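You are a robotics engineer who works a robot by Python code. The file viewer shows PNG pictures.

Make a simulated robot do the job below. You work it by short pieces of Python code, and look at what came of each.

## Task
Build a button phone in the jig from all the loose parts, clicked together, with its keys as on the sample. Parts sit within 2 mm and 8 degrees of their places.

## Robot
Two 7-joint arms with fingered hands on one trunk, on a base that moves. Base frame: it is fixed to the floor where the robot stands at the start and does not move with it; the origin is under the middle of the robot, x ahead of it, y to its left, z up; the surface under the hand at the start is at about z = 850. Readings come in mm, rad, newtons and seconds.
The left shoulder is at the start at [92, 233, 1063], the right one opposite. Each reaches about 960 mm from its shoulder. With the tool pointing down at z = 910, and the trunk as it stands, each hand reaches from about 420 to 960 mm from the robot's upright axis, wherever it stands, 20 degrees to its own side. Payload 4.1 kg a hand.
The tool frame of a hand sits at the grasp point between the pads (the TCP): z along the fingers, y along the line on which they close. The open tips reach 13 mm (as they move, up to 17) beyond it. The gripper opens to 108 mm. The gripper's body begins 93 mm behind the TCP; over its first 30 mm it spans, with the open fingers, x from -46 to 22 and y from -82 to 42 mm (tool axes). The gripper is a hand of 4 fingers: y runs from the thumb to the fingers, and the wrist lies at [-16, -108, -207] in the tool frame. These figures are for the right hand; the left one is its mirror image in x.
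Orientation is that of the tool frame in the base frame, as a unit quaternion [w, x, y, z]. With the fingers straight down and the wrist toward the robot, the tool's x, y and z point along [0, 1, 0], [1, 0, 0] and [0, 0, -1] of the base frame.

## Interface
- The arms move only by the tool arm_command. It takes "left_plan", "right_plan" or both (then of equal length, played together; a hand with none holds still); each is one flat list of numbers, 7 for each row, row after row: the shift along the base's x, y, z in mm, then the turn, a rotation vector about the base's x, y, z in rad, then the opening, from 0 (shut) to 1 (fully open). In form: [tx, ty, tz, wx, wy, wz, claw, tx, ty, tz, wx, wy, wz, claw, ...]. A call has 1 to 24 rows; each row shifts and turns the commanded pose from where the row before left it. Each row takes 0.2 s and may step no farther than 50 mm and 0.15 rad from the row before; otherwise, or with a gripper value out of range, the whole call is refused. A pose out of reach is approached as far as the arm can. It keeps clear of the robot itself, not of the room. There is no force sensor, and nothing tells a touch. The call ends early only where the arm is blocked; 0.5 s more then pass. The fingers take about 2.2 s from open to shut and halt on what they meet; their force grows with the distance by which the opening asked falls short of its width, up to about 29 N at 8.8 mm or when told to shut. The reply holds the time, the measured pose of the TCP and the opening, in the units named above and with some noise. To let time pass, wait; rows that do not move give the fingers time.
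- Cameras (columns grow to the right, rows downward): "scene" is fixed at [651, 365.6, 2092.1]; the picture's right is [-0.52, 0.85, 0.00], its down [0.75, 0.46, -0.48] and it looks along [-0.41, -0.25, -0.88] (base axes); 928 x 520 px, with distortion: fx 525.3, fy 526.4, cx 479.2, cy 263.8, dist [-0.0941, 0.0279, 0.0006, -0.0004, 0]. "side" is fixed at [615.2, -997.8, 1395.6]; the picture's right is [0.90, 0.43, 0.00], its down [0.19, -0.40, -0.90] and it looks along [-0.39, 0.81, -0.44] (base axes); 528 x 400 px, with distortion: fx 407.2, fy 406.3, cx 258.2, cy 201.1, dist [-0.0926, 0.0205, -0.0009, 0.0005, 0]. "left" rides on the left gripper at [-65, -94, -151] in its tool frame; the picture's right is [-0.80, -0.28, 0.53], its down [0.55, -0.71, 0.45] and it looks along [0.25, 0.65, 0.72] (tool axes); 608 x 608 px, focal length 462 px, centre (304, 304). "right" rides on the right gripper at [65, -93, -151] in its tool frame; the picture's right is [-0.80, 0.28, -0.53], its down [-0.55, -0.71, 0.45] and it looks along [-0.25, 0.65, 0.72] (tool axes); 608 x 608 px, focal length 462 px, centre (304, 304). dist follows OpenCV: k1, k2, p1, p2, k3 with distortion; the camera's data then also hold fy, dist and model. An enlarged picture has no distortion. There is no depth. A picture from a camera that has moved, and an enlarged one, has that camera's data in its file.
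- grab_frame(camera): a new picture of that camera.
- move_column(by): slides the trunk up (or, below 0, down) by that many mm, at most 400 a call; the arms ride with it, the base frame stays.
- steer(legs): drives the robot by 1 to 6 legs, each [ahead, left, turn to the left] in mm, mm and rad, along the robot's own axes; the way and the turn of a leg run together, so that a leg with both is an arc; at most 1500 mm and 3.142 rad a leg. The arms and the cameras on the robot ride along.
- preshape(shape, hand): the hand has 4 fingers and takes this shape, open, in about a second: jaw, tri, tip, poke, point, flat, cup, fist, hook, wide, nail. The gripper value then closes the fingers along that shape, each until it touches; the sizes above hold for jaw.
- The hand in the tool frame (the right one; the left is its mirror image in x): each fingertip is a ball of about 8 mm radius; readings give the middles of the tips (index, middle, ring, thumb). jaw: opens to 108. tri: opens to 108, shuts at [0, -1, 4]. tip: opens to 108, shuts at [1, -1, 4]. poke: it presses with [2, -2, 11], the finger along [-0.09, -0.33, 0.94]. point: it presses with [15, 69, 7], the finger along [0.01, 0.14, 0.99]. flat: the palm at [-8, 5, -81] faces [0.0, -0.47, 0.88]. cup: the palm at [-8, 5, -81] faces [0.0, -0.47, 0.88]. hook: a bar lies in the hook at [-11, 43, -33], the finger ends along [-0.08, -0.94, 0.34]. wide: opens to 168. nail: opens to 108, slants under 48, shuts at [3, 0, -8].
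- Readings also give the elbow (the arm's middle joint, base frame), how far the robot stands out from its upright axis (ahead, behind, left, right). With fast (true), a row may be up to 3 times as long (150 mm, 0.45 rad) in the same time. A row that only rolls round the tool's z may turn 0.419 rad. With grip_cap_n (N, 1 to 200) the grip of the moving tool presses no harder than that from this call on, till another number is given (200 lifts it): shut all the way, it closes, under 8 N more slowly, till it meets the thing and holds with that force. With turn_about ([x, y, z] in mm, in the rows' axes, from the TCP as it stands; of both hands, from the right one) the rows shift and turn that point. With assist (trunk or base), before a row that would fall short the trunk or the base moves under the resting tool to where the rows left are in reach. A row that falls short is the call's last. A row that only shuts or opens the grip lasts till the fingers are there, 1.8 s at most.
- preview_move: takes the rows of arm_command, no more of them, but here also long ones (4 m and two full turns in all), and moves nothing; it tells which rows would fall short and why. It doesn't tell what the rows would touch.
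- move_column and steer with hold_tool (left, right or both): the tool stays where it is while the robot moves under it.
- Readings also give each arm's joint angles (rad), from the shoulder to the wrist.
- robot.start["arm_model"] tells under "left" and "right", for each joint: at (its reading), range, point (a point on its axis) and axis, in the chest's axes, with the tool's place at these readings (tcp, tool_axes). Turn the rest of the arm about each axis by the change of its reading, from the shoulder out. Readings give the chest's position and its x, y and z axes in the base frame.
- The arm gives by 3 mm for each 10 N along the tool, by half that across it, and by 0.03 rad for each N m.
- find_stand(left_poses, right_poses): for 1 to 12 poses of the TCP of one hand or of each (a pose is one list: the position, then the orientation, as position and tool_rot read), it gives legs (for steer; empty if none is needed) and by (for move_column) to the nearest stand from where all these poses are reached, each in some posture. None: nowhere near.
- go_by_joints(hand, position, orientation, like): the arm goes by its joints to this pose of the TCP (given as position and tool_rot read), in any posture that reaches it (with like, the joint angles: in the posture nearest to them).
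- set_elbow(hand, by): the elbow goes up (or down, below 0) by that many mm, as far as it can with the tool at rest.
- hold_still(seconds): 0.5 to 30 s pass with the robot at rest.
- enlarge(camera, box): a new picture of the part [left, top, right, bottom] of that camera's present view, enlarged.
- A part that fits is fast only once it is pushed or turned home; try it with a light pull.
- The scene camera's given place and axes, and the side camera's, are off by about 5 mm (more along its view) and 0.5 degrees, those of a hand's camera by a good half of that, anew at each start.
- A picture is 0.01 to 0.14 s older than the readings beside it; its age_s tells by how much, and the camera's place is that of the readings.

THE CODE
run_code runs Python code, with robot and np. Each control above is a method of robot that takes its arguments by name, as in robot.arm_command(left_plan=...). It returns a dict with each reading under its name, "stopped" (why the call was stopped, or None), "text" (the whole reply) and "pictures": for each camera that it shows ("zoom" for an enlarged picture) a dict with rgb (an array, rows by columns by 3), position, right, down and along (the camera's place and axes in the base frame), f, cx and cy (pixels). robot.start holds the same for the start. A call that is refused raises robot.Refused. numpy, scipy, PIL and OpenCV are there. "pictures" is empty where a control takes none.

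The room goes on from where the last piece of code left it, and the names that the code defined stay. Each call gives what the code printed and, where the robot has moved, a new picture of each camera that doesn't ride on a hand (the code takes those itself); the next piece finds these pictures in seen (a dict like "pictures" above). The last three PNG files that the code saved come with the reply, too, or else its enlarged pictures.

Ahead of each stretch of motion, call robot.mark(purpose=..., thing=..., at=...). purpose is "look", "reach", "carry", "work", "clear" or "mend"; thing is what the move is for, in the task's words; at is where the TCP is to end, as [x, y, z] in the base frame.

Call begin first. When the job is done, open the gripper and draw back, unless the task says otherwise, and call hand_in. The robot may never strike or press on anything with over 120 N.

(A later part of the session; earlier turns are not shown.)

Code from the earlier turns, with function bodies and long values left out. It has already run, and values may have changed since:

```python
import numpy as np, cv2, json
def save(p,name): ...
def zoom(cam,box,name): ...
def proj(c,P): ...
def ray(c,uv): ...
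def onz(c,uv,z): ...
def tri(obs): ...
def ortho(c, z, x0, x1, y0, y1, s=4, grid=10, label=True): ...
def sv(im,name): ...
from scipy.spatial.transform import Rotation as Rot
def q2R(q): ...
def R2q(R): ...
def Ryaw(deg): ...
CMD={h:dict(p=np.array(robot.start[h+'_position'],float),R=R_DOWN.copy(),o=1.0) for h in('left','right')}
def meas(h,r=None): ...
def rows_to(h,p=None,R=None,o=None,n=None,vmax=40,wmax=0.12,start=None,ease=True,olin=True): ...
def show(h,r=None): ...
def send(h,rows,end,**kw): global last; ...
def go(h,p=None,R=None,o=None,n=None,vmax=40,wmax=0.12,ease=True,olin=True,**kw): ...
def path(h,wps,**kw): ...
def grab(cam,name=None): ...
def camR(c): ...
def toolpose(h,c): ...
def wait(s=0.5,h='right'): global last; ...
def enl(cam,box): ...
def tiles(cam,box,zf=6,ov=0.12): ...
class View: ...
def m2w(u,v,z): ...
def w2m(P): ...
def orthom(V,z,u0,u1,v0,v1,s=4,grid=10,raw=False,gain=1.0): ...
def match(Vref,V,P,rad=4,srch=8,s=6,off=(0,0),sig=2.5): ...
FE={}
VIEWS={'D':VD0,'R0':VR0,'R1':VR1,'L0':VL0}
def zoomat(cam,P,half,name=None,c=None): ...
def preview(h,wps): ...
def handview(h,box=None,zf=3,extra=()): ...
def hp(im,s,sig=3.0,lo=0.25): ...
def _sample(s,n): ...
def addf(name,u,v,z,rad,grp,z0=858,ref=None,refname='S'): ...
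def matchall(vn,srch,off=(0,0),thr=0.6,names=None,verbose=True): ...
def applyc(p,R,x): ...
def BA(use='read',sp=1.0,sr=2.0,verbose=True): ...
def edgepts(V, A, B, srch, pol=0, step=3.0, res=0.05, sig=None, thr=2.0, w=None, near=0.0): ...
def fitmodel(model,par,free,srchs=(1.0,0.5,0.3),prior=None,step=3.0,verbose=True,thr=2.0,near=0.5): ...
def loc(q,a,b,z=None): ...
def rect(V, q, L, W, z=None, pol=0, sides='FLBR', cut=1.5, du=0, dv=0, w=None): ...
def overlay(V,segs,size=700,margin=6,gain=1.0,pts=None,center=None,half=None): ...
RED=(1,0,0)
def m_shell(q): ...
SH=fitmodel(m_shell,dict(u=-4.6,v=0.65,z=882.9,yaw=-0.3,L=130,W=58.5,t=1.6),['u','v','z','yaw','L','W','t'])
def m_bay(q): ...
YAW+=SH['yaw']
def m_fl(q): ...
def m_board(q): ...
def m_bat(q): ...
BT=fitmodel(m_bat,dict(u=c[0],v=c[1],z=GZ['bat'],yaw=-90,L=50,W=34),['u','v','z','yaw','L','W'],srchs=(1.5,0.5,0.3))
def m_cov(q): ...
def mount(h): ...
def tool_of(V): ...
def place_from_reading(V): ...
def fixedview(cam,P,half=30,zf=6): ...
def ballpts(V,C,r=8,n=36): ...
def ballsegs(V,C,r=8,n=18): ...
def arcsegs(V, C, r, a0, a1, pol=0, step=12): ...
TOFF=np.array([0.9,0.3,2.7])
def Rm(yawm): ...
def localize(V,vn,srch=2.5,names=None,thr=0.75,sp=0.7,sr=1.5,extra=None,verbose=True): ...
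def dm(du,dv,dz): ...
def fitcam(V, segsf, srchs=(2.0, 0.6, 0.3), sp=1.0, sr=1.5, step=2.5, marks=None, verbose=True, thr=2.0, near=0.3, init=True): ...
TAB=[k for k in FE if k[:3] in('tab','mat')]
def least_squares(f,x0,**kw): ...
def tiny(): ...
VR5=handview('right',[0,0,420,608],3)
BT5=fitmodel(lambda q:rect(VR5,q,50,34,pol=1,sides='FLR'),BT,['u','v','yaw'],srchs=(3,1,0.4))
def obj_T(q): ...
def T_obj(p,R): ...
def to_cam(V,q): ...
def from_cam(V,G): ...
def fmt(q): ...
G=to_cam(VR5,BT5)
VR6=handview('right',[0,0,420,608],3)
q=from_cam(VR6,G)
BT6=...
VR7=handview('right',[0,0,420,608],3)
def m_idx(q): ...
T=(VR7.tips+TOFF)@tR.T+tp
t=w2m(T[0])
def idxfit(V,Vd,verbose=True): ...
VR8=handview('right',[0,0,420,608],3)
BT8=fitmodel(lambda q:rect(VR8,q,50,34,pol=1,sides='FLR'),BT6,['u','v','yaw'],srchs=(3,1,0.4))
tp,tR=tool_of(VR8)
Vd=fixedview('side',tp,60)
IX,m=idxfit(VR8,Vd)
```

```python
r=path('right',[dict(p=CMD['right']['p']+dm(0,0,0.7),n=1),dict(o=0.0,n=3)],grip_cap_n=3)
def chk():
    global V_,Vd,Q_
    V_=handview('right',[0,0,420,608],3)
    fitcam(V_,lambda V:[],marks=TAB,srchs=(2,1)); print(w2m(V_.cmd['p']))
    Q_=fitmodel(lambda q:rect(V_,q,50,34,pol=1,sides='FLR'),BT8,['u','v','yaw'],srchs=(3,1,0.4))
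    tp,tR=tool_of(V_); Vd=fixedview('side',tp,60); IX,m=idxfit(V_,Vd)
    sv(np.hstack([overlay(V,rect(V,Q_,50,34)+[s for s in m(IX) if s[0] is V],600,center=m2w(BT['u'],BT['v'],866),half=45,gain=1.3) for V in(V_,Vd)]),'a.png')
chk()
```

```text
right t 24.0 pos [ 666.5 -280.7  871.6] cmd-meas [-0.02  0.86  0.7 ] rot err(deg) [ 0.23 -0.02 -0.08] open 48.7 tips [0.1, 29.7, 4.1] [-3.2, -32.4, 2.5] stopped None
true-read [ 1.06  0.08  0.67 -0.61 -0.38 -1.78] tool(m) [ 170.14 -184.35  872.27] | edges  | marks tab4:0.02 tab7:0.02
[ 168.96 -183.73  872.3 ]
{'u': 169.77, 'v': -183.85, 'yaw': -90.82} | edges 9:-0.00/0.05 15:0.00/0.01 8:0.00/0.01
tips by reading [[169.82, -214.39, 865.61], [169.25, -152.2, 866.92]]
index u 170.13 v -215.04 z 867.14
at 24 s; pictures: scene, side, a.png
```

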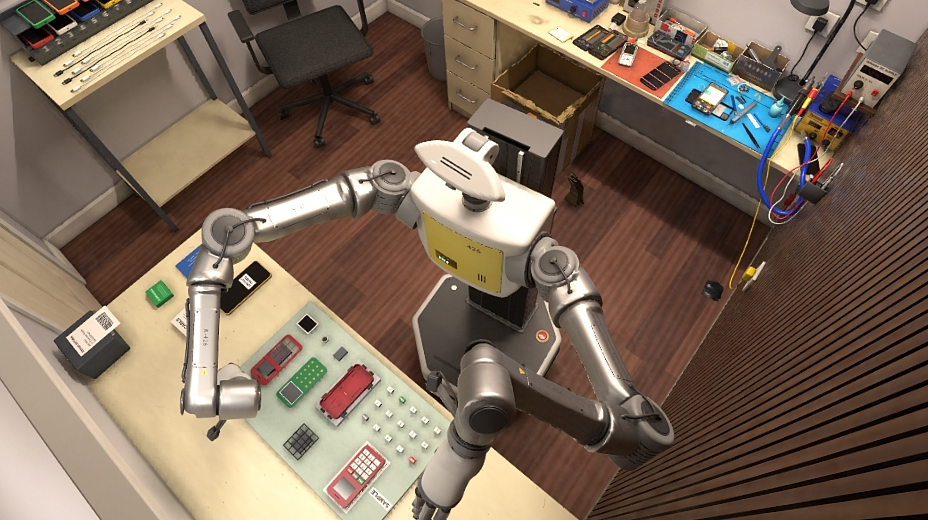

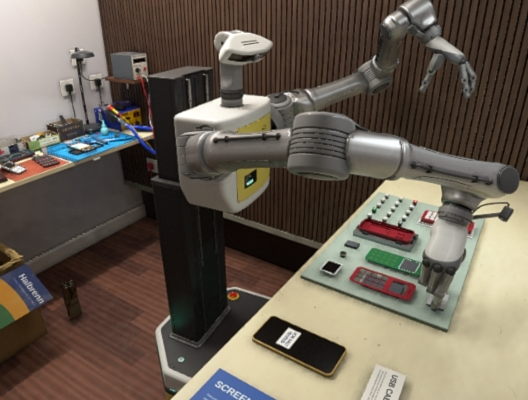

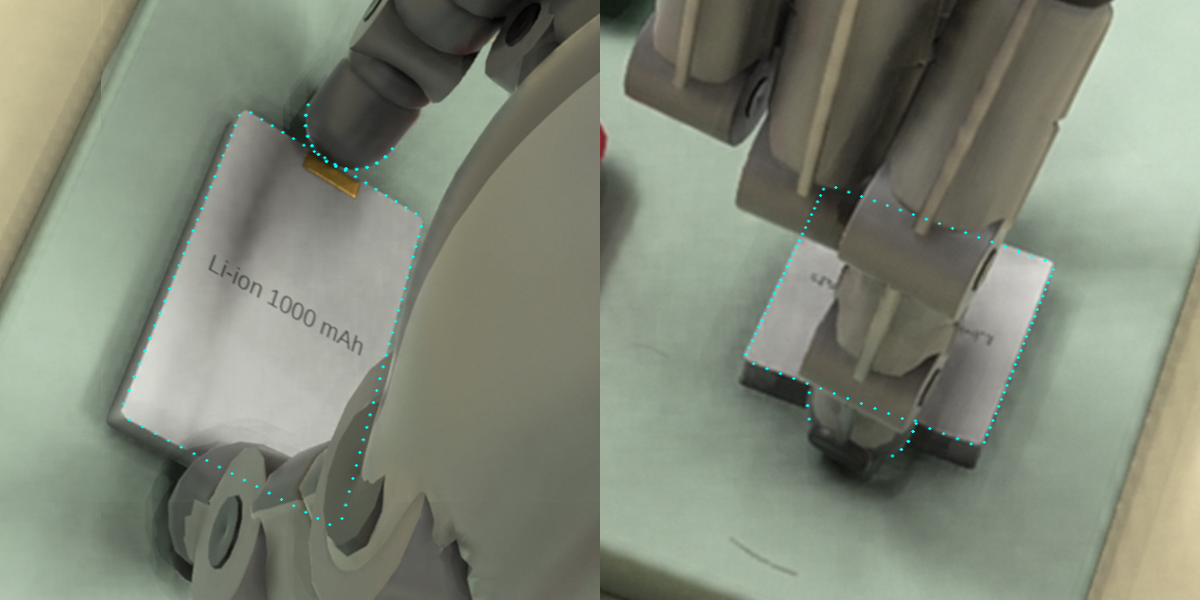

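```python
G=to_cam(V_,Q_)
robot.mark(purpose='carry',thing='battery',at=list(m2w(-20,0,887)))
r=go('right',p=CMD['right']['p']+[0,0,16],n=3,ease=False)
VR6=handview('right',[0,0,420,608],3)
fitcam(VR6,lambda V:[],marks=TAB,srchs=(2,1)); print(w2m(VR6.cmd['p']))
q=from_cam(VR6,G); print(fmt(q))
tp,tR=tool_of(VR6); Vd=fixedview('side',tp,60)
sv(np.hstack([overlay(V,rect(V,q,50,34),600,center=m2w(q['u'],q['v'],q['z']),half=50,gain=1.3) for V in(VR6,Vd)]),'a.png')
```

```text
right t 25.1 pos [ 666.7 -278.6  887.6] cmd-meas [-0.22 -1.24  0.7 ] rot err(deg) [-0.14 -0.22 -0.08] open 29.6 tips [0.7, 21.3, 5.5] [-1.8, -24.4, 3.3] stopped None
true-read [ 0.35  0.31  0.49 -0.34 -0.24 -0.63] tool(m) [ 169.29 -182.12  888.09] | edges  | marks tab4:0.01 tab7:0.01
[ 168.96 -183.73  888.3 ]
u 168.88 v -181.57 z 879.53 yaw -90.76 tu -0.34 tv -0.26
at 26 s; pictures: scene, side, a.png
```

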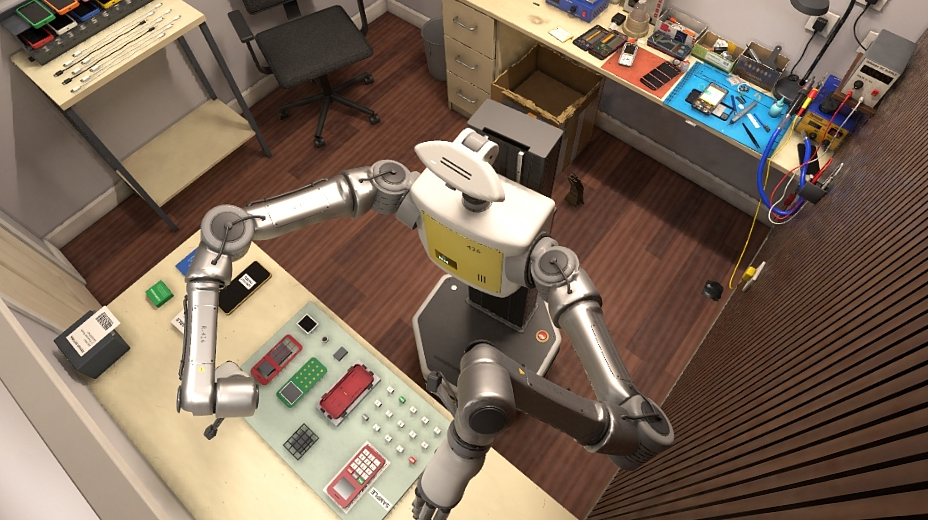

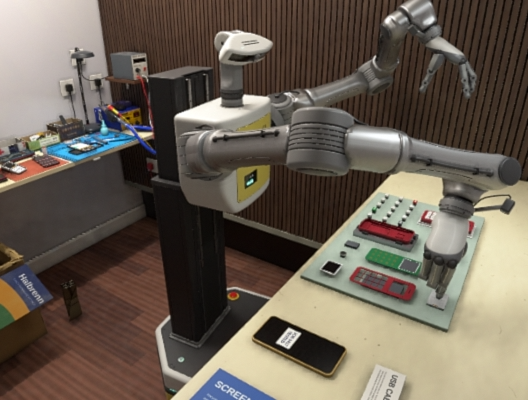

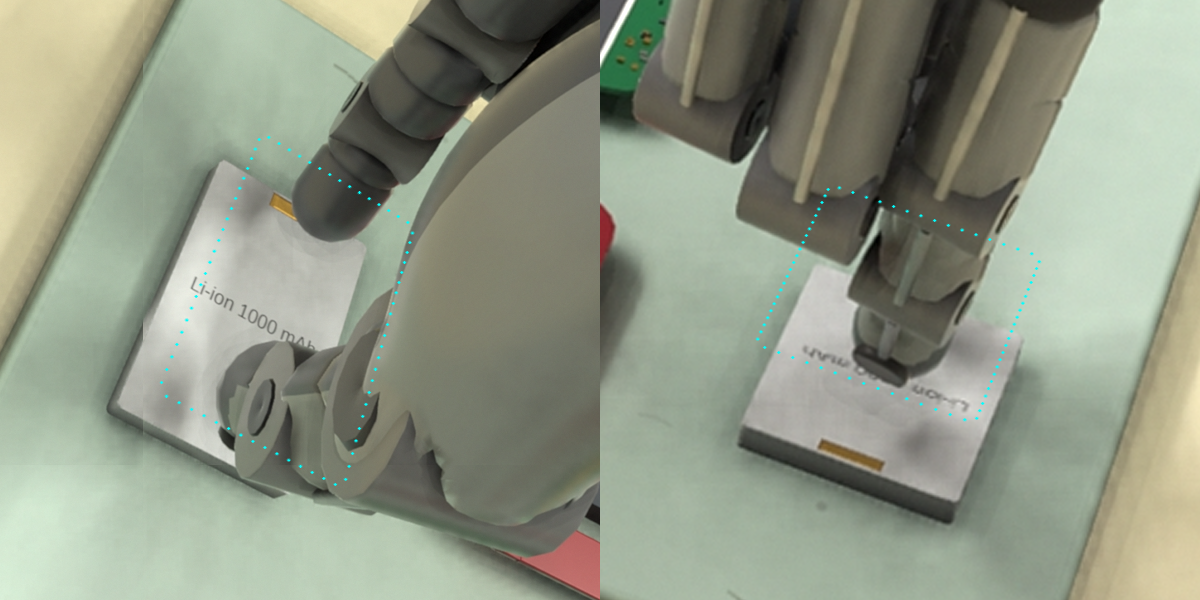

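```python
robot.mark(purpose='mend',thing='battery',at=list(m2w(169.5,-184,861)))
BT6=fitmodel(lambda q:rect(VR6,q,50,34,pol=1,sides='LF')+rect(Vd,q,50,34,pol=1,sides='FLR'),BT8,['u','v','yaw'],srchs=(2,1,0.4))
last=robot.preshape(shape='nail',hand='right'); CMD['right']['o']=1.0
r=path('right',[dict(p=m2w(BT6['u']-0.3,BT6['v']-0.3,880),o=0.475,n=7,olin=False),dict(p=m2w(BT6['u']-0.3,BT6['v']-0.3,866),n=3)],grip_cap_n=5)
V_=handview('right',[0,0,420,608],3)
fitcam(V_,lambda V:rect(V,BT6,50,34,pol=1,sides='FLR'),marks=TAB,srchs=(3,1,0.5,0.3)); print(w2m(V_.cmd['p']))
tp,tR=tool_of(V_); Vd=fixedview('side',tp,60); TOFF=np.array([0.9,0.5,1.5]); IX,m=idxfit(V_,Vd)
T=(V_.tips+TOFF)@tR.T+tp
sv(np.hstack([overlay(V,rect(V,BT6,50,34)+[s for s in m(IX) if s[0] is V]+ballsegs(V,T[3]),750,center=m2w(BT['u'],BT['v'],866),half=45,gain=1.3) for V in(V_,Vd)]),'a.png')
```

```text
{'u': 169.53, 'v': -182.89, 'yaw': -90.87} | edges 15:-0.02/0.00 7:-0.06/0.02 10:0.07/0.04 15:0.03/0.01 15:0.01/0.01
right t 30.4 pos [ 665.6 -280.2  864.7] cmd-meas [1.24 0.86 1.3 ] rot err(deg) [-0.14 -0.22 -0.08] open 50.9 tips [-0.3, 32.2, -5.7] [-2.0, -33.4, -7.9] stopped None
true-read [ 1.43  0.57  0.03 -0.87 -0.79 -1.13] tool(m) [ 169.47 -183.44  864.73] | edges 10:0.00 18:-0.02 2:-0.02 | marks tab4:0.01 tab7:0.04
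[ 169.23 -183.19  866.  ]
tips by reading [[168.66, -216.14, 868.9], [169.81, -150.53, 871.16]]
index u 169.03 v -216.69 z 869.48
at 30 s; pictures: scene, side, a.png
```

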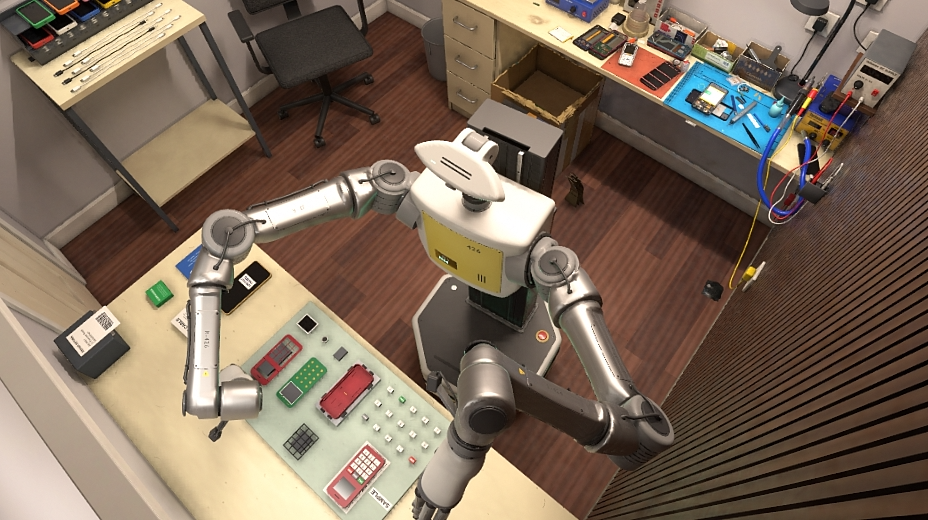

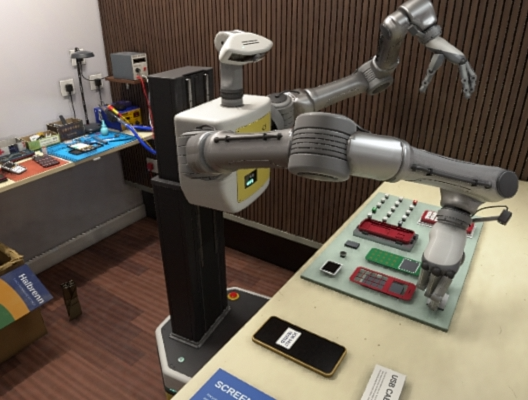

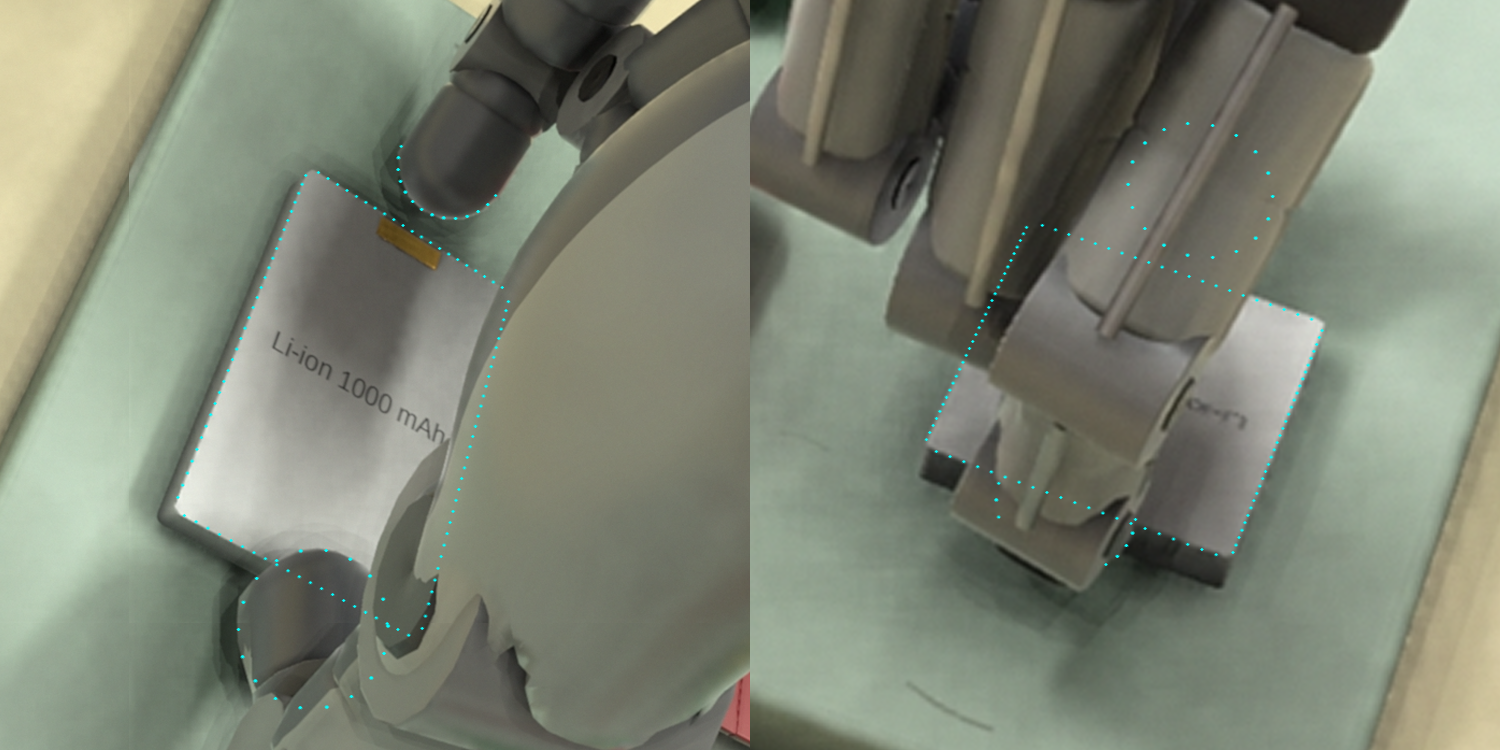

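```python
p0=CMD['right']['p']
r=path('right',[dict(p=p0+dm(0,0.3,-2.5),o=0.435,n=1),dict(p=p0+dm(0,0.3,-4.8),n=1),dict(o=0.0,n=1)],grip_cap_n=5)
BT8=BT6
chk()
```

```text
right t 31.7 pos [ 667.2 -280.4  860.5] cmd-meas [-0.32  1.35  0.7 ] rot err(deg) [-0.14 -0.22 -0.08] open 44.1 tips [-0.1, 29.0, -8.7] [-1.3, -30.6, -8.6] stopped None
true-read [-0.26  1.77  1.18 -0.83 -0.49 -0.51] tool(m) [ 169.23 -182.47  861.68] | edges  | marks tab4:0.01 tab7:0.02
[ 169.23 -182.89  861.2 ]
{'u': 169.6, 'v': -183.66, 'yaw': -90.67} | edges 4:0.00/0.01 15:0.00/0.01 -
tips by reading [[168.8, -211.98, 868.85], [170.14, -152.38, 868.81]]
index u 168.61 v -213.36 z 866.53
at 32 s; pictures: scene, side, a.png
```

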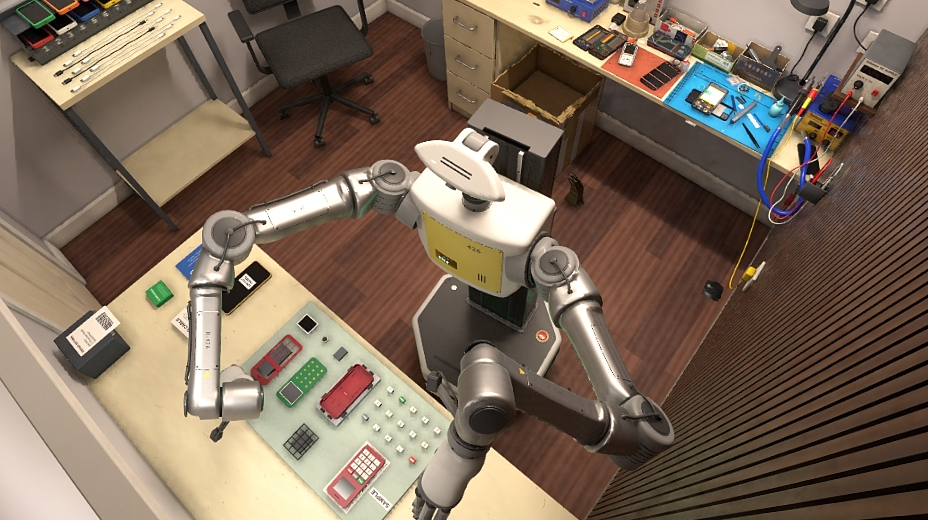

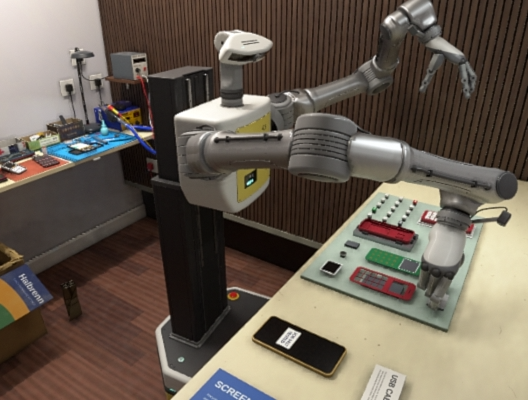

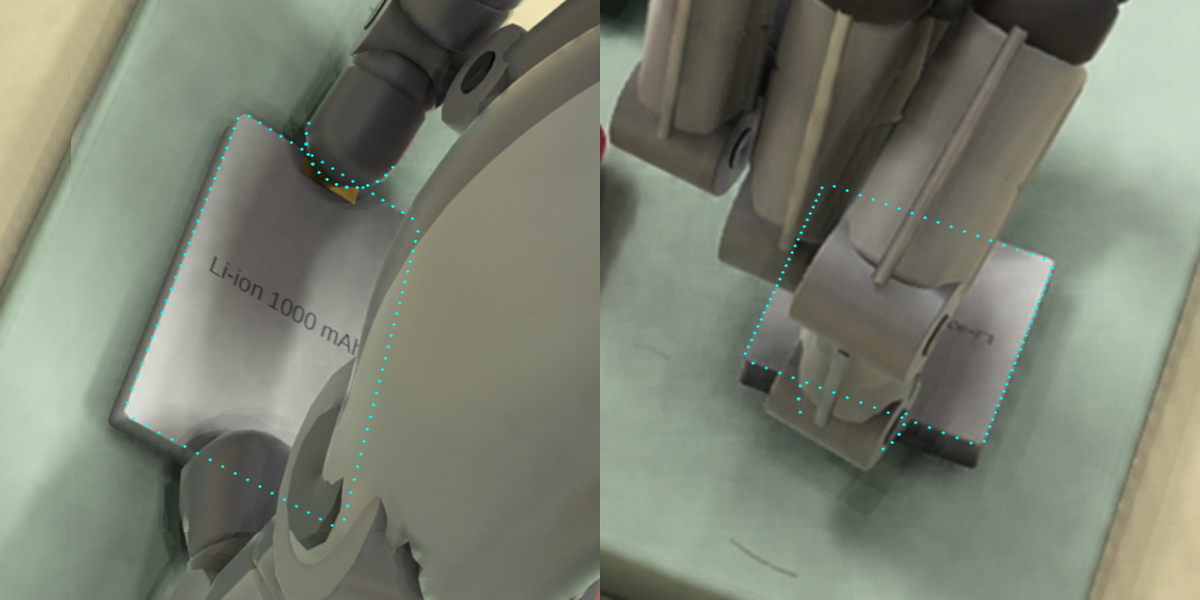

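```python
Q_=fitmodel(lambda q:rect(V_,q,50,34,pol=1,sides='LF')+rect(Vd,q,50,34,pol=1,sides='FLR'),BT6,['u','v','yaw'],srchs=(2,1,0.4))
G=to_cam(V_,Q_)
robot.mark(purpose='carry',thing='battery',at=list(m2w(-20,0,880)))
r=go('right',p=CMD['right']['p']+[0,0,16],n=3,ease=False)
VR6=handview('right',[0,0,420,608],3)
fitcam(VR6,lambda V:[],marks=TAB,srchs=(2,1)); print(w2m(VR6.cmd['p']))
q=from_cam(VR6,G); print(fmt(q))
tp,tR=tool_of(VR6); Vd=fixedview('side',tp,60)
sv(np.hstack([overlay(V,rect(V,q,50,34),600,center=m2w(q['u'],q['v'],q['z']),half=50,gain=1.3) for V in(VR6,Vd)]),'a.png')
```

```text
{'u': 169.61, 'v': -183.61, 'yaw': -90.7} | edges 15:0.01/0.01 4:-0.03/0.01 6:0.08/0.07 15:-0.01/0.03 6:-0.01/0.04
right t 32.6 pos [ 666.7 -279.1  876.2] cmd-meas [0.18 0.05 1.  ] rot err(deg) [-0.01 -0.11 -0.2 ] open 42.6 tips [0.9, 29.2, -8.6] [-1.5, -29.3, -8.3] stopped None
true-read [ 0.66  0.49  0.31 -0.45 -0.25 -1.66] tool(m) [ 169.64 -182.39  876.51] | edges  | marks tab4:0.02 tab7:0.02
[ 169.23 -182.89  877.2 ]
u 170.02 v -183.53 z 878.54 yaw -90.65 tu 0.09 tv 0.10
at 33 s; pictures: scene, side, a.png
```

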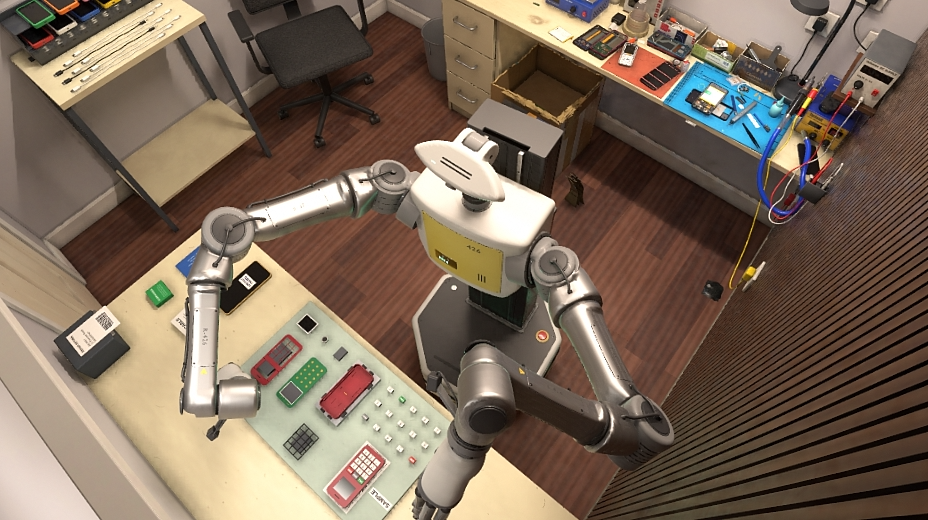

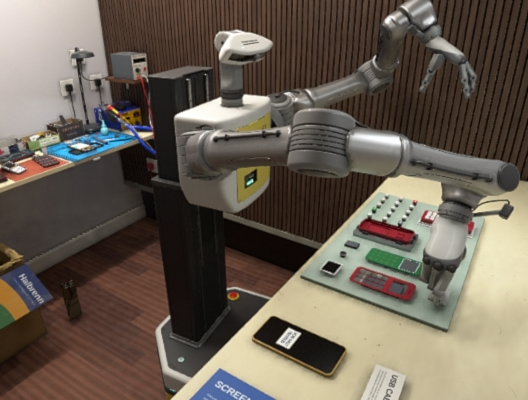

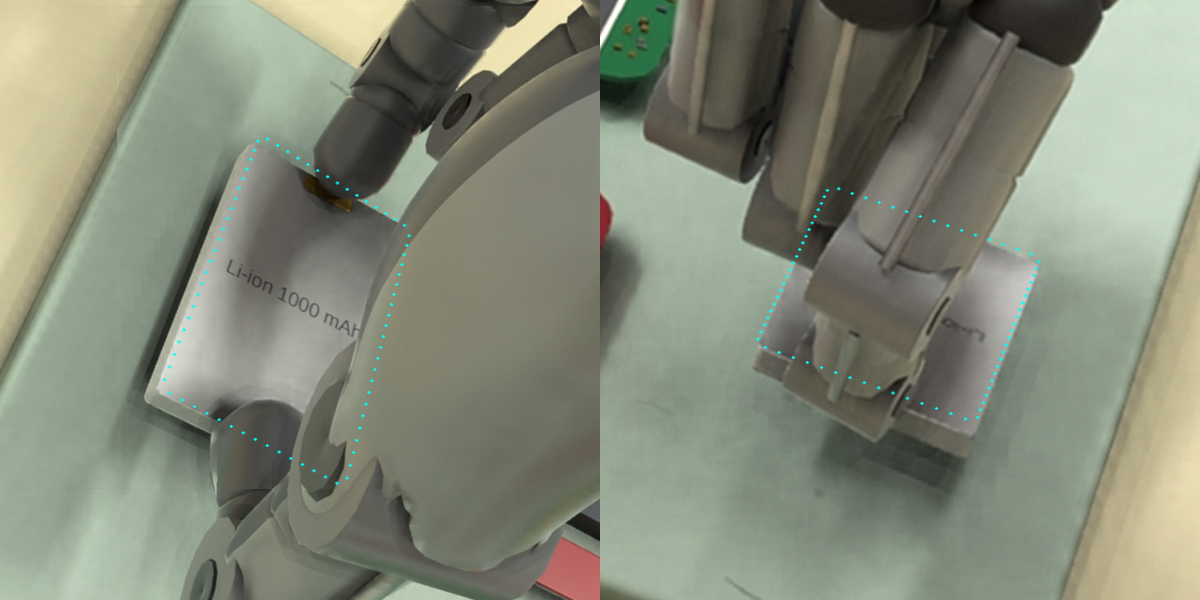

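```python
q=fitmodel(lambda q:rect(VR6,q,50,34,pol=1,sides='LFB')+rect(Vd,q,50,34,pol=1,sides='FLR'),dict(q,z=q['z']-1.2),['u','v','z','yaw','tu','tv'],srchs=(1.2,0.6,0.3),prior=dict(tu=1,tv=1))
G=to_cam(VR6,q)
def goal_tool(V,G,qgoal):
    # tool pose that brings the held thing to qgoal
    p,R=obj_T(qgoal); cR=R@G[1].T; cp=p-cR@G[0]; mp,mR=mount(V.cam); tR=cR@mR.T; return cp-tR@mp,tR
gp,gR=goal_tool(VR6,G,dict(u=-20,v=0,z=897,yaw=0)); print(w2m(gp),np.degrees(Rot.from_matrix(gR@Rm(0).T).as_rotvec()))
yaw=np.degrees(Rot.from_matrix(gR@Rm(0).T).as_rotvec())[2]
p0=CMD['right']['p']
r=path('right',[dict(p=p0+dm(-15,15,25),R=Rm(-85),n=2,ease=False),dict(p=gp+dm(0,0,8),R=Rm(yaw),n=15),dict(p=gp,n=1)])
V_=handview('right',[0,0,608,608],3)
def shellsegs(V,sides='FLBR'):
    return rect(V,SH,SH['L']-2*SH['t'],SH['W']-2*SH['t'],sides=sides,cut=11,pol=-1,w=RED)+rect(V,SH,SH['L'],SH['W'],sides=sides,cut=11,pol=1,w=RED)
place_from_reading(V_)
Vs=fixedview('scene',m2w(-20,0,890),70); Vd=fixedview('side',m2w(-20,0,890),70); q=from_cam(V_,G)
sv(V_.pics[0]['rgb'],'b.png')
sv(np.hstack([overlay(V,rect(V,q,50,34)+shellsegs(V),560,center=m2w(-10,0,885),half=70,gain=1.2) for V in(V_,Vs,Vd)]),'a.png')
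```

```text
{'u': 170.26, 'v': -183.87, 'z': 877.06, 'yaw': -90.23, 'tu': 0.13, 'tv': -2.87} | edges 14:0.02/0.03 3:-0.06/0.06 3:-0.05/0.02 2:-0.02/0.02 15:-0.01/0.04 -
[-21.48  -0.6  896.42] [ 2.77 -0.25 -2.16]
right t 36.7 pos [505.8 -69.2 894.1] cmd-meas [-1.08 -1.74  2.32] rot err(deg) [ 0.07 -0.09  0.18] open 42.6 tips [0.9, 29.2, -8.6] [-1.5, -29.3, -8.3] stopped None
at 37 s; pictures: scene, side, b.png, a.png
```

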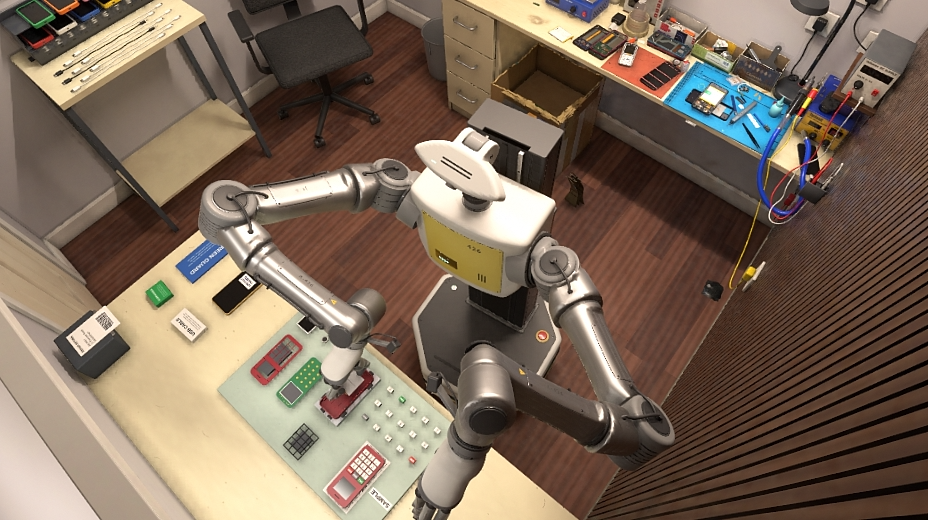

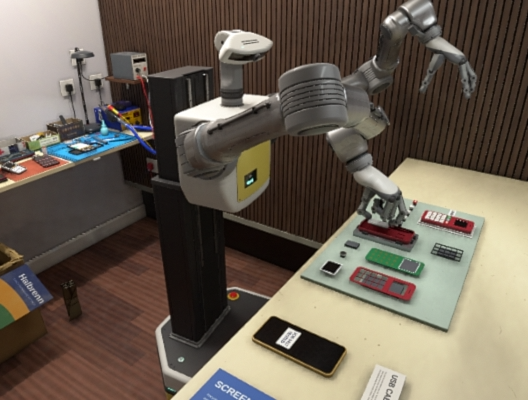

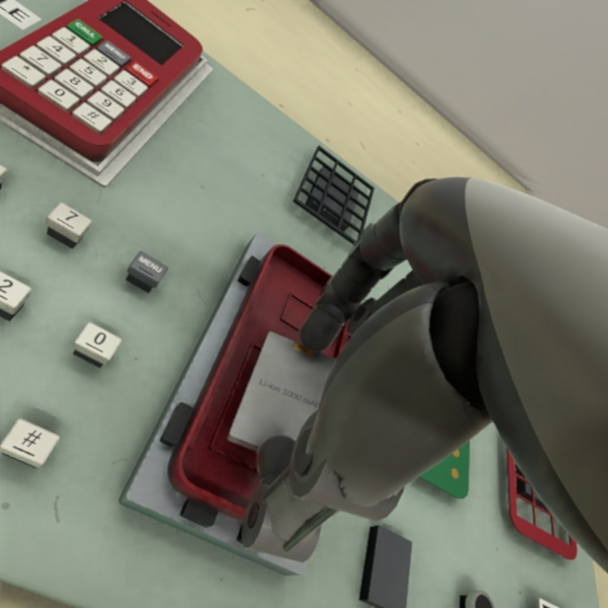

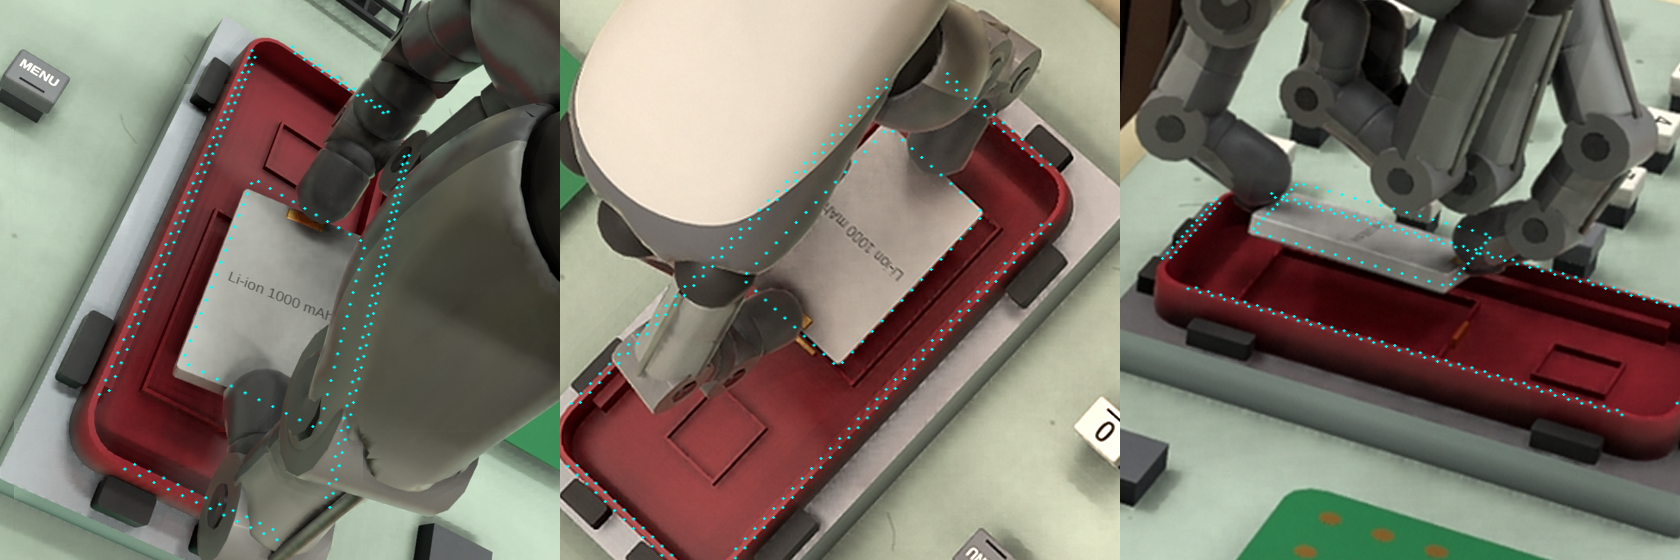

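```python
def loc(q,a,b,z=None,c=0):
    p,R=obj_T(q)
    if z is not None: c=z-q['z']
    return p+R@np.array([a,b,c])
KM=[k for k in FE if k[:3] in('key','mat','tab','dot')]
segs=fitcam(V_,lambda V:[],marks=KM,srchs=(3,1)); print(w2m(V_.cmd['p']))
VIEWS['R10']=V_; matchall('R10',1.0,thr=0.8,names=lambda k:k in KM)
q=from_cam(V_,G); print(fmt(q))
best=None
def mb(q): return rect(V_,q,50,34,pol=1,sides='LFB')+rect(Vs,q,50,34,pol=1,sides='FLB')+rect(Vd,q,50,34,pol=1,sides='LB')+rect(Vd,q,50,34,z=q['z']-5,pol=1,sides='R')
q=fitmodel(mb,dict(q,tv=-14),['u','v','z','yaw','tu','tv'],srchs=(2,1.2,0.6,0.3))
sv(np.hstack([overlay(V,[s for s in mb(q) if s[0] is V]+shellsegs(V,'L'),560,center=m2w(-20,0,890),half=45,gain=1.2) for V in(V_,Vs,Vd)]),'a.png')
```

```text
true-read [-0.46 -0.99  0.89 -1.2   0.24 -1.29] tool(m) [-20.98   0.23 894.99] | edges  | marks mat4:0.05 mat11:0.11 dot42:0.09 key7:0.08 keyMENU:0.06 key0:0.04 key#:0.07 tab0:0.04 tab1:0.02 tab2:0.06 tab3:0.02 tab8:0.05
[-21.48  -0.6  896.42]
R10 mat4 0.99 (-0.02,-0.05); mat11 0.97 (-0.01,-0.13); dot42 0.97 (-0.08,0.11); key7 0.97 (0.07,0.08); keyMENU 0.87 (-0.06,0.02); key0 0.98 (0.05,0.01); key# 0.97 (0.05,-0.01); tab0 0.99 (-0.08,0.00); tab1 0.98 (-0.02,0.02); tab2 0.98 (0.07,-0.07); tab3 0.97 (0.05,0.00); tab8 0.98 (-0.02,0.05) 

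u -19.50 v 0.85 z 895.54 yaw -0.25 tu 0.02 tv -2.93
{'u': -19.78, 'v': 1.24, 'z': 895.17, 'yaw': -0.56, 'tu': -1.41, 'tv': -14.88} | edges 15:-0.04/0.01 5:0.04/0.01 4:-0.07/0.01 - 15:0.06/0.02 5:0.11/0.00 7:-0.07/0.05 5:0.08/0.05 12:0.01/0.01
at 37 s; pictures: a.png
```

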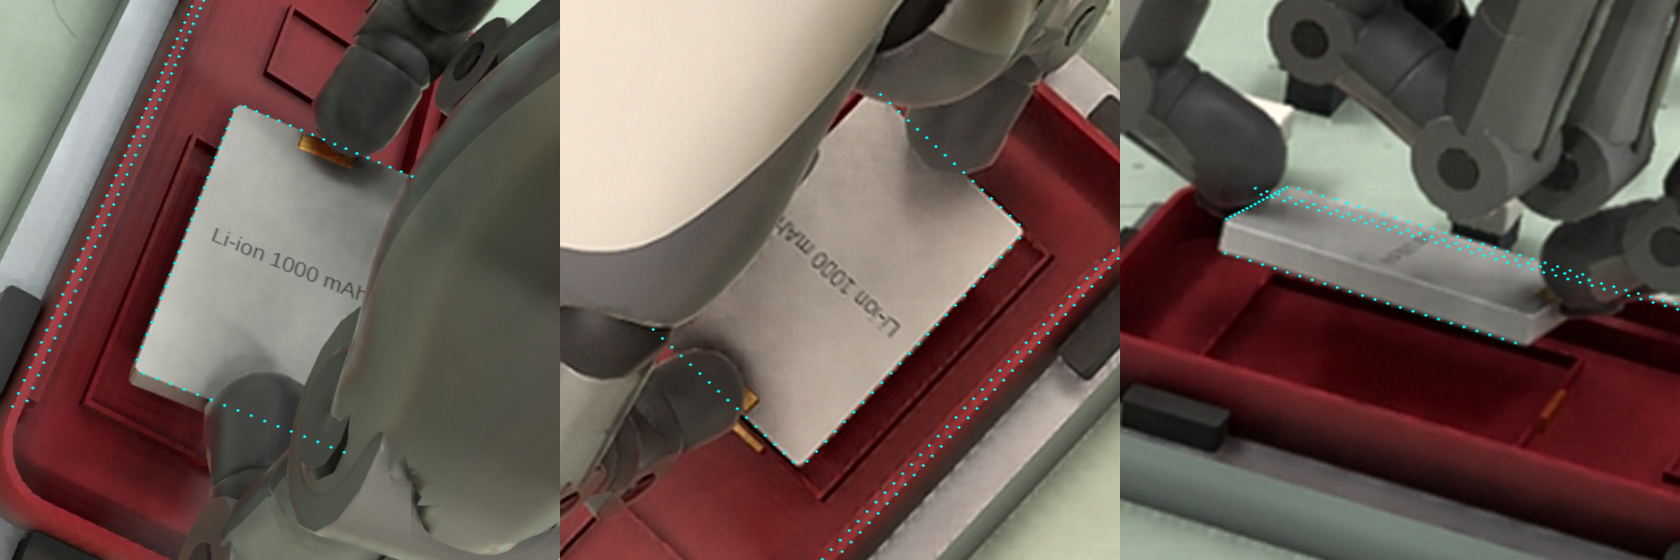

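```python
def nudge(du=0,dv=0,dz=0,dyaw=0,n=1,o=None,h='right',**kw):
    R=Rot.from_euler('z',dyaw,degrees=True).as_matrix()@CMD[h]['R']
    return go(h,p=CMD[h]['p']+dm(du,dv,dz),R=R,o=o,n=n,**kw)
def look(center,half=45,marks=None,box=(0,0,420,608),h='right',segsf=None,fixed=('scene','side')):
    global V_,Vs,Vd
    V_=handview(h,list(box),3)
    fitcam(V_,segsf or (lambda V:[]),marks=marks or KM,srchs=(3,1) if segsf is None else (3,1,0.5),verbose=False)
    tp,tR=tool_of(V_); print('tool',w2m(tp),'true-cmd',w2m(tp)-w2m(V_.cmd['p']),'rot true-cmd',np.degrees(Rot.from_matrix(tR@V_.cmd['R'].T).as_rotvec()))
    TR.append((w2m(V_.cmd['p']),w2m(tp),V_.cmd['R'],tR,V_.joints,V_.read))
    if 'scene' in fixed: Vs=fixedview('scene',center,half)
    if 'side' in fixed: Vd=fixedview('side',center,half)
TR=[]
def show3(segs,center,half=45,views=None,size=560,gain=1.2,name='a.png'):
    sv(np.hstack([overlay(V,[s for s in segs if s[0] is V],size,center=center,half=half,gain=gain) for V in (views or (V_,Vs,Vd))]),name)
G=to_cam(V_,q)
nudge(-0.2,-0.4,-9.6,0.56,n=2)
look(m2w(-20,0,882))
q=fitmodel(mb,from_cam(V_,G),['u','v','z','yaw','tu','tv'],srchs=(1.5,0.6,0.3))
print('low corners',w2m(loc(q,25,17,c=-5)),w2m(loc(q,-25,17,c=-5)))
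show3(mb(q),m2w(-20,0,882))
```

```text
right t 37.4 pos [504.3 -70.4 886.4] cmd-meas [ 0.17 -0.91  0.42] rot err(deg) [ 0.24 -0.1   0.33] open 42.6 tips [0.9, 29.2, -8.6] [-1.5, -29.3, -8.3] stopped None
tool [-21.16  -1.28 885.77] true-cmd [ 0.52 -0.29 -1.05] rot true-cmd [-0.2   0.13 -0.31]
{'u': -19.88, 'v': -0.2, 'z': 886.06, 'yaw': -0.06, 'tu': -1.45, 'tv': -15.12} | edges 15:-0.01/0.01 5:0.20/0.01 4:-0.22/0.00 3:-0.08/0.04 7:0.20/0.01 3:0.06/0.02 9:-0.01/0.01 6:0.04/0.05 15:0.01/0.02
low corners [  4.9   14.88 876.17] [-45.08  14.94 877.44]
at 37 s; pictures: scene, side, a.png
```

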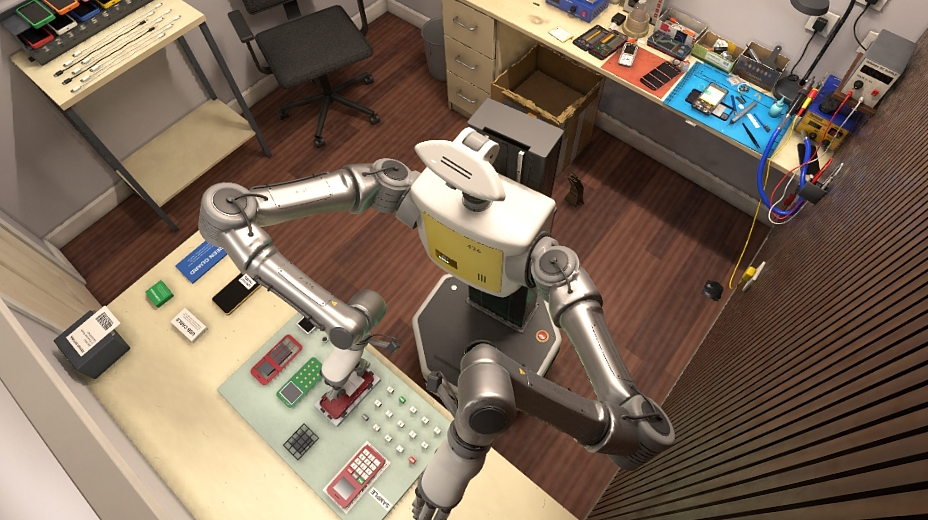

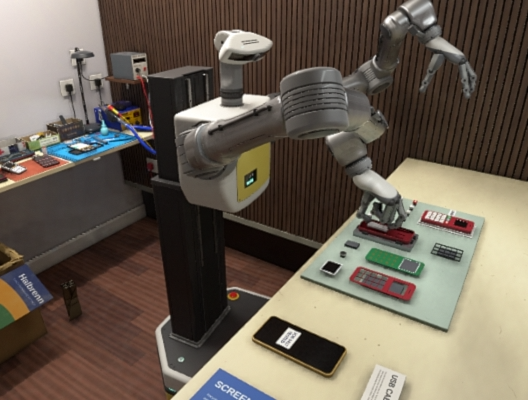

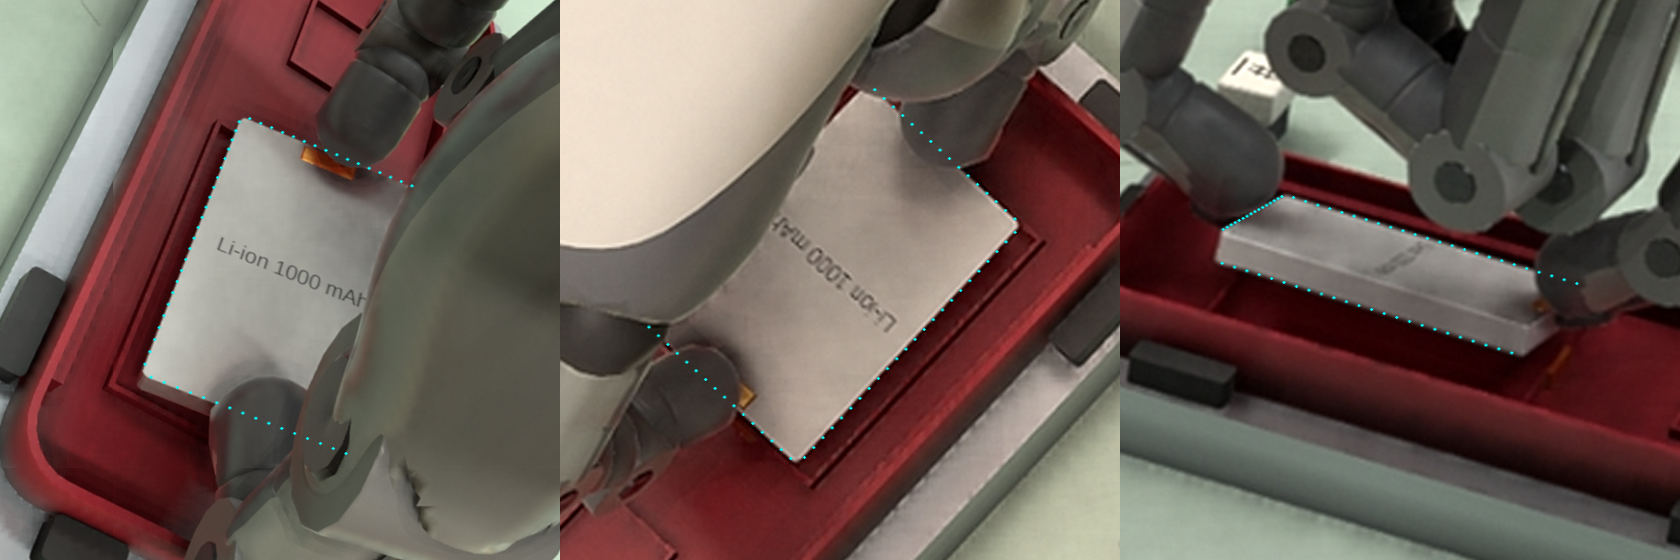

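```python
G=to_cam(V_,q)
nudge(0.1,1.2,-4.8,0,n=2)
look(m2w(-20,0,880))
q=fitmodel(mb,from_cam(V_,G),['u','v','z','yaw','tu','tv'],srchs=(2,1,0.6,0.3))
print('low corners',w2m(loc(q,25,17,c=-5)),w2m(loc(q,-25,17,c=-5)),'high',w2m(loc(q,25,-17,c=-5)),w2m(loc(q,-25,-17,c=-5)))
show3(mb(q),m2w(-20,0,880))
```

```text
right t 38.3 pos [504.6 -70.5 881.9] cmd-meas [0.14 0.36 0.12] rot err(deg) [ 0.31 -0.19  0.33] open 42.6 tips [0.9, 29.2, -8.6] [-1.5, -29.3, -8.3] stopped None
tool [-21.39  -0.09 881.19] true-cmd [ 0.19 -0.29 -0.83] rot true-cmd [-0.23  0.15 -0.32]
{'u': -20.27, 'v': 0.96, 'z': 881.85, 'yaw': -0.09, 'tu': -1.46, 'tv': -12.22} | edges 15:-0.02/0.00 6:0.07/0.03 4:-0.03/0.00 4:-0.05/0.02 13:0.03/0.00 4:0.01/0.01 7:-0.03/0.03 7:0.02/0.04 15:0.01/0.02
low corners [  4.53  16.48 872.73] [-45.45  16.56 874.  ] high [  4.66 -16.75 879.92] [-45.32 -16.67 881.19]
at 38 s; pictures: scene, side, a.png
```

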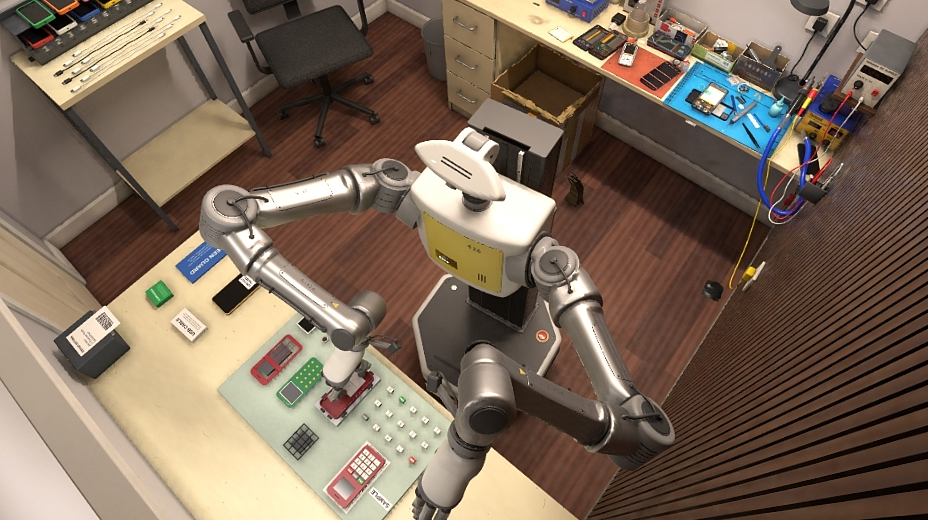

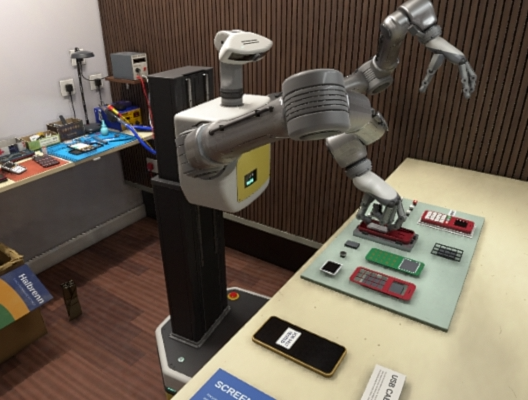

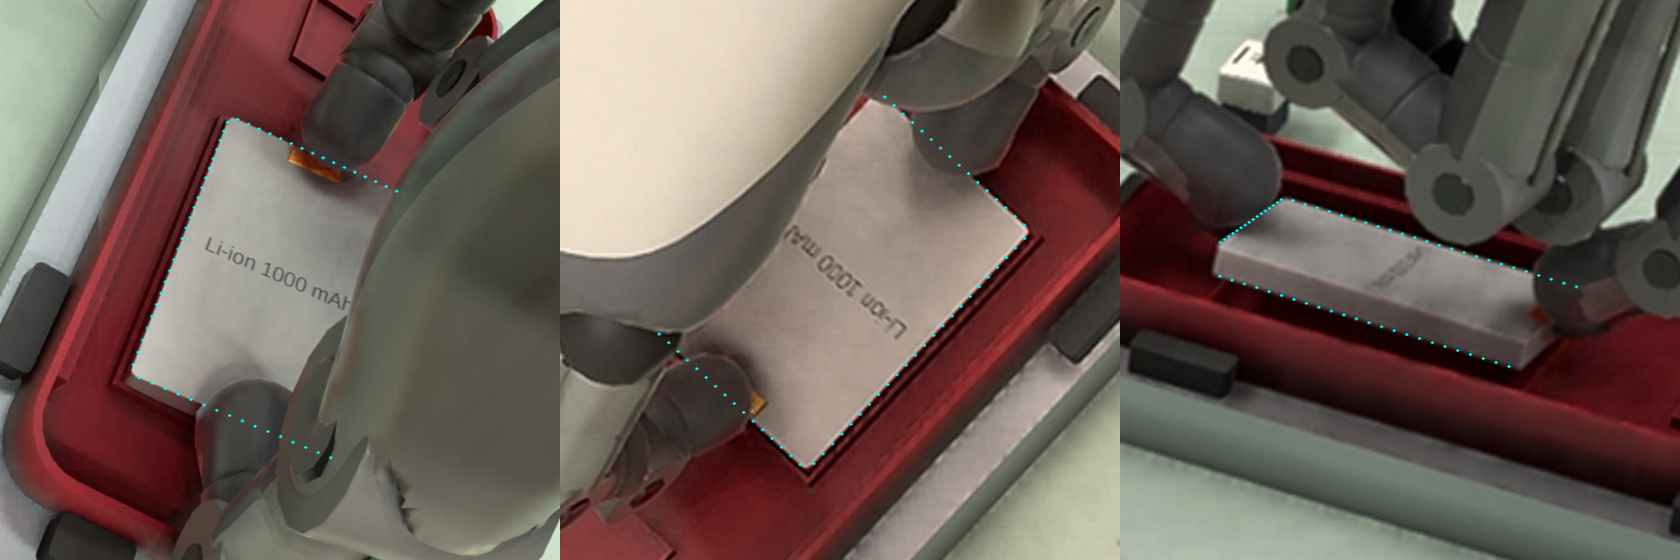

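```python
G=to_cam(V_,q)
p0=CMD['right']['p']
path('right',[dict(p=p0+dm(0.3,0.2,-2.2),n=2),dict(o=0.45,n=1),dict(p=p0+dm(0.3,0.2,5),n=2)])
look(m2w(-20,0,878))
q=fitmodel(mb,dict(u=-20,v=0,z=878.3,yaw=0,tu=0,tv=0),['u','v','z','yaw','tu','tv'],srchs=(2,1,0.6,0.3))
show3(mb(q),m2w(-20,0,878))
```

```text
right t 40.2 pos [504.2 -70.2 886.4] cmd-meas [0.87 0.22 0.62] rot err(deg) [ 0.24 -0.1   0.33] open 48.2 tips [1.0, 31.8, -7.5] [-1.8, -31.8, -10.2] stopped None
tool [-21.63  -0.61 886.01] true-cmd [-0.35 -1.01 -1.01] rot true-cmd [-0.19  0.1  -0.32]
{'u': -20.09, 'v': -0.03, 'z': 879.26, 'yaw': 0.13, 'tu': -0.11, 'tv': -0.53} | edges 15:-0.02/0.01 8:0.08/0.06 5:-0.15/0.01 7:-0.04/0.01 12:0.04/0.02 8:-0.01/0.01 2:-0.04/0.02 10:0.03/0.02 11:0.08/0.08
at 40 s; pictures: scene, side, a.png
```

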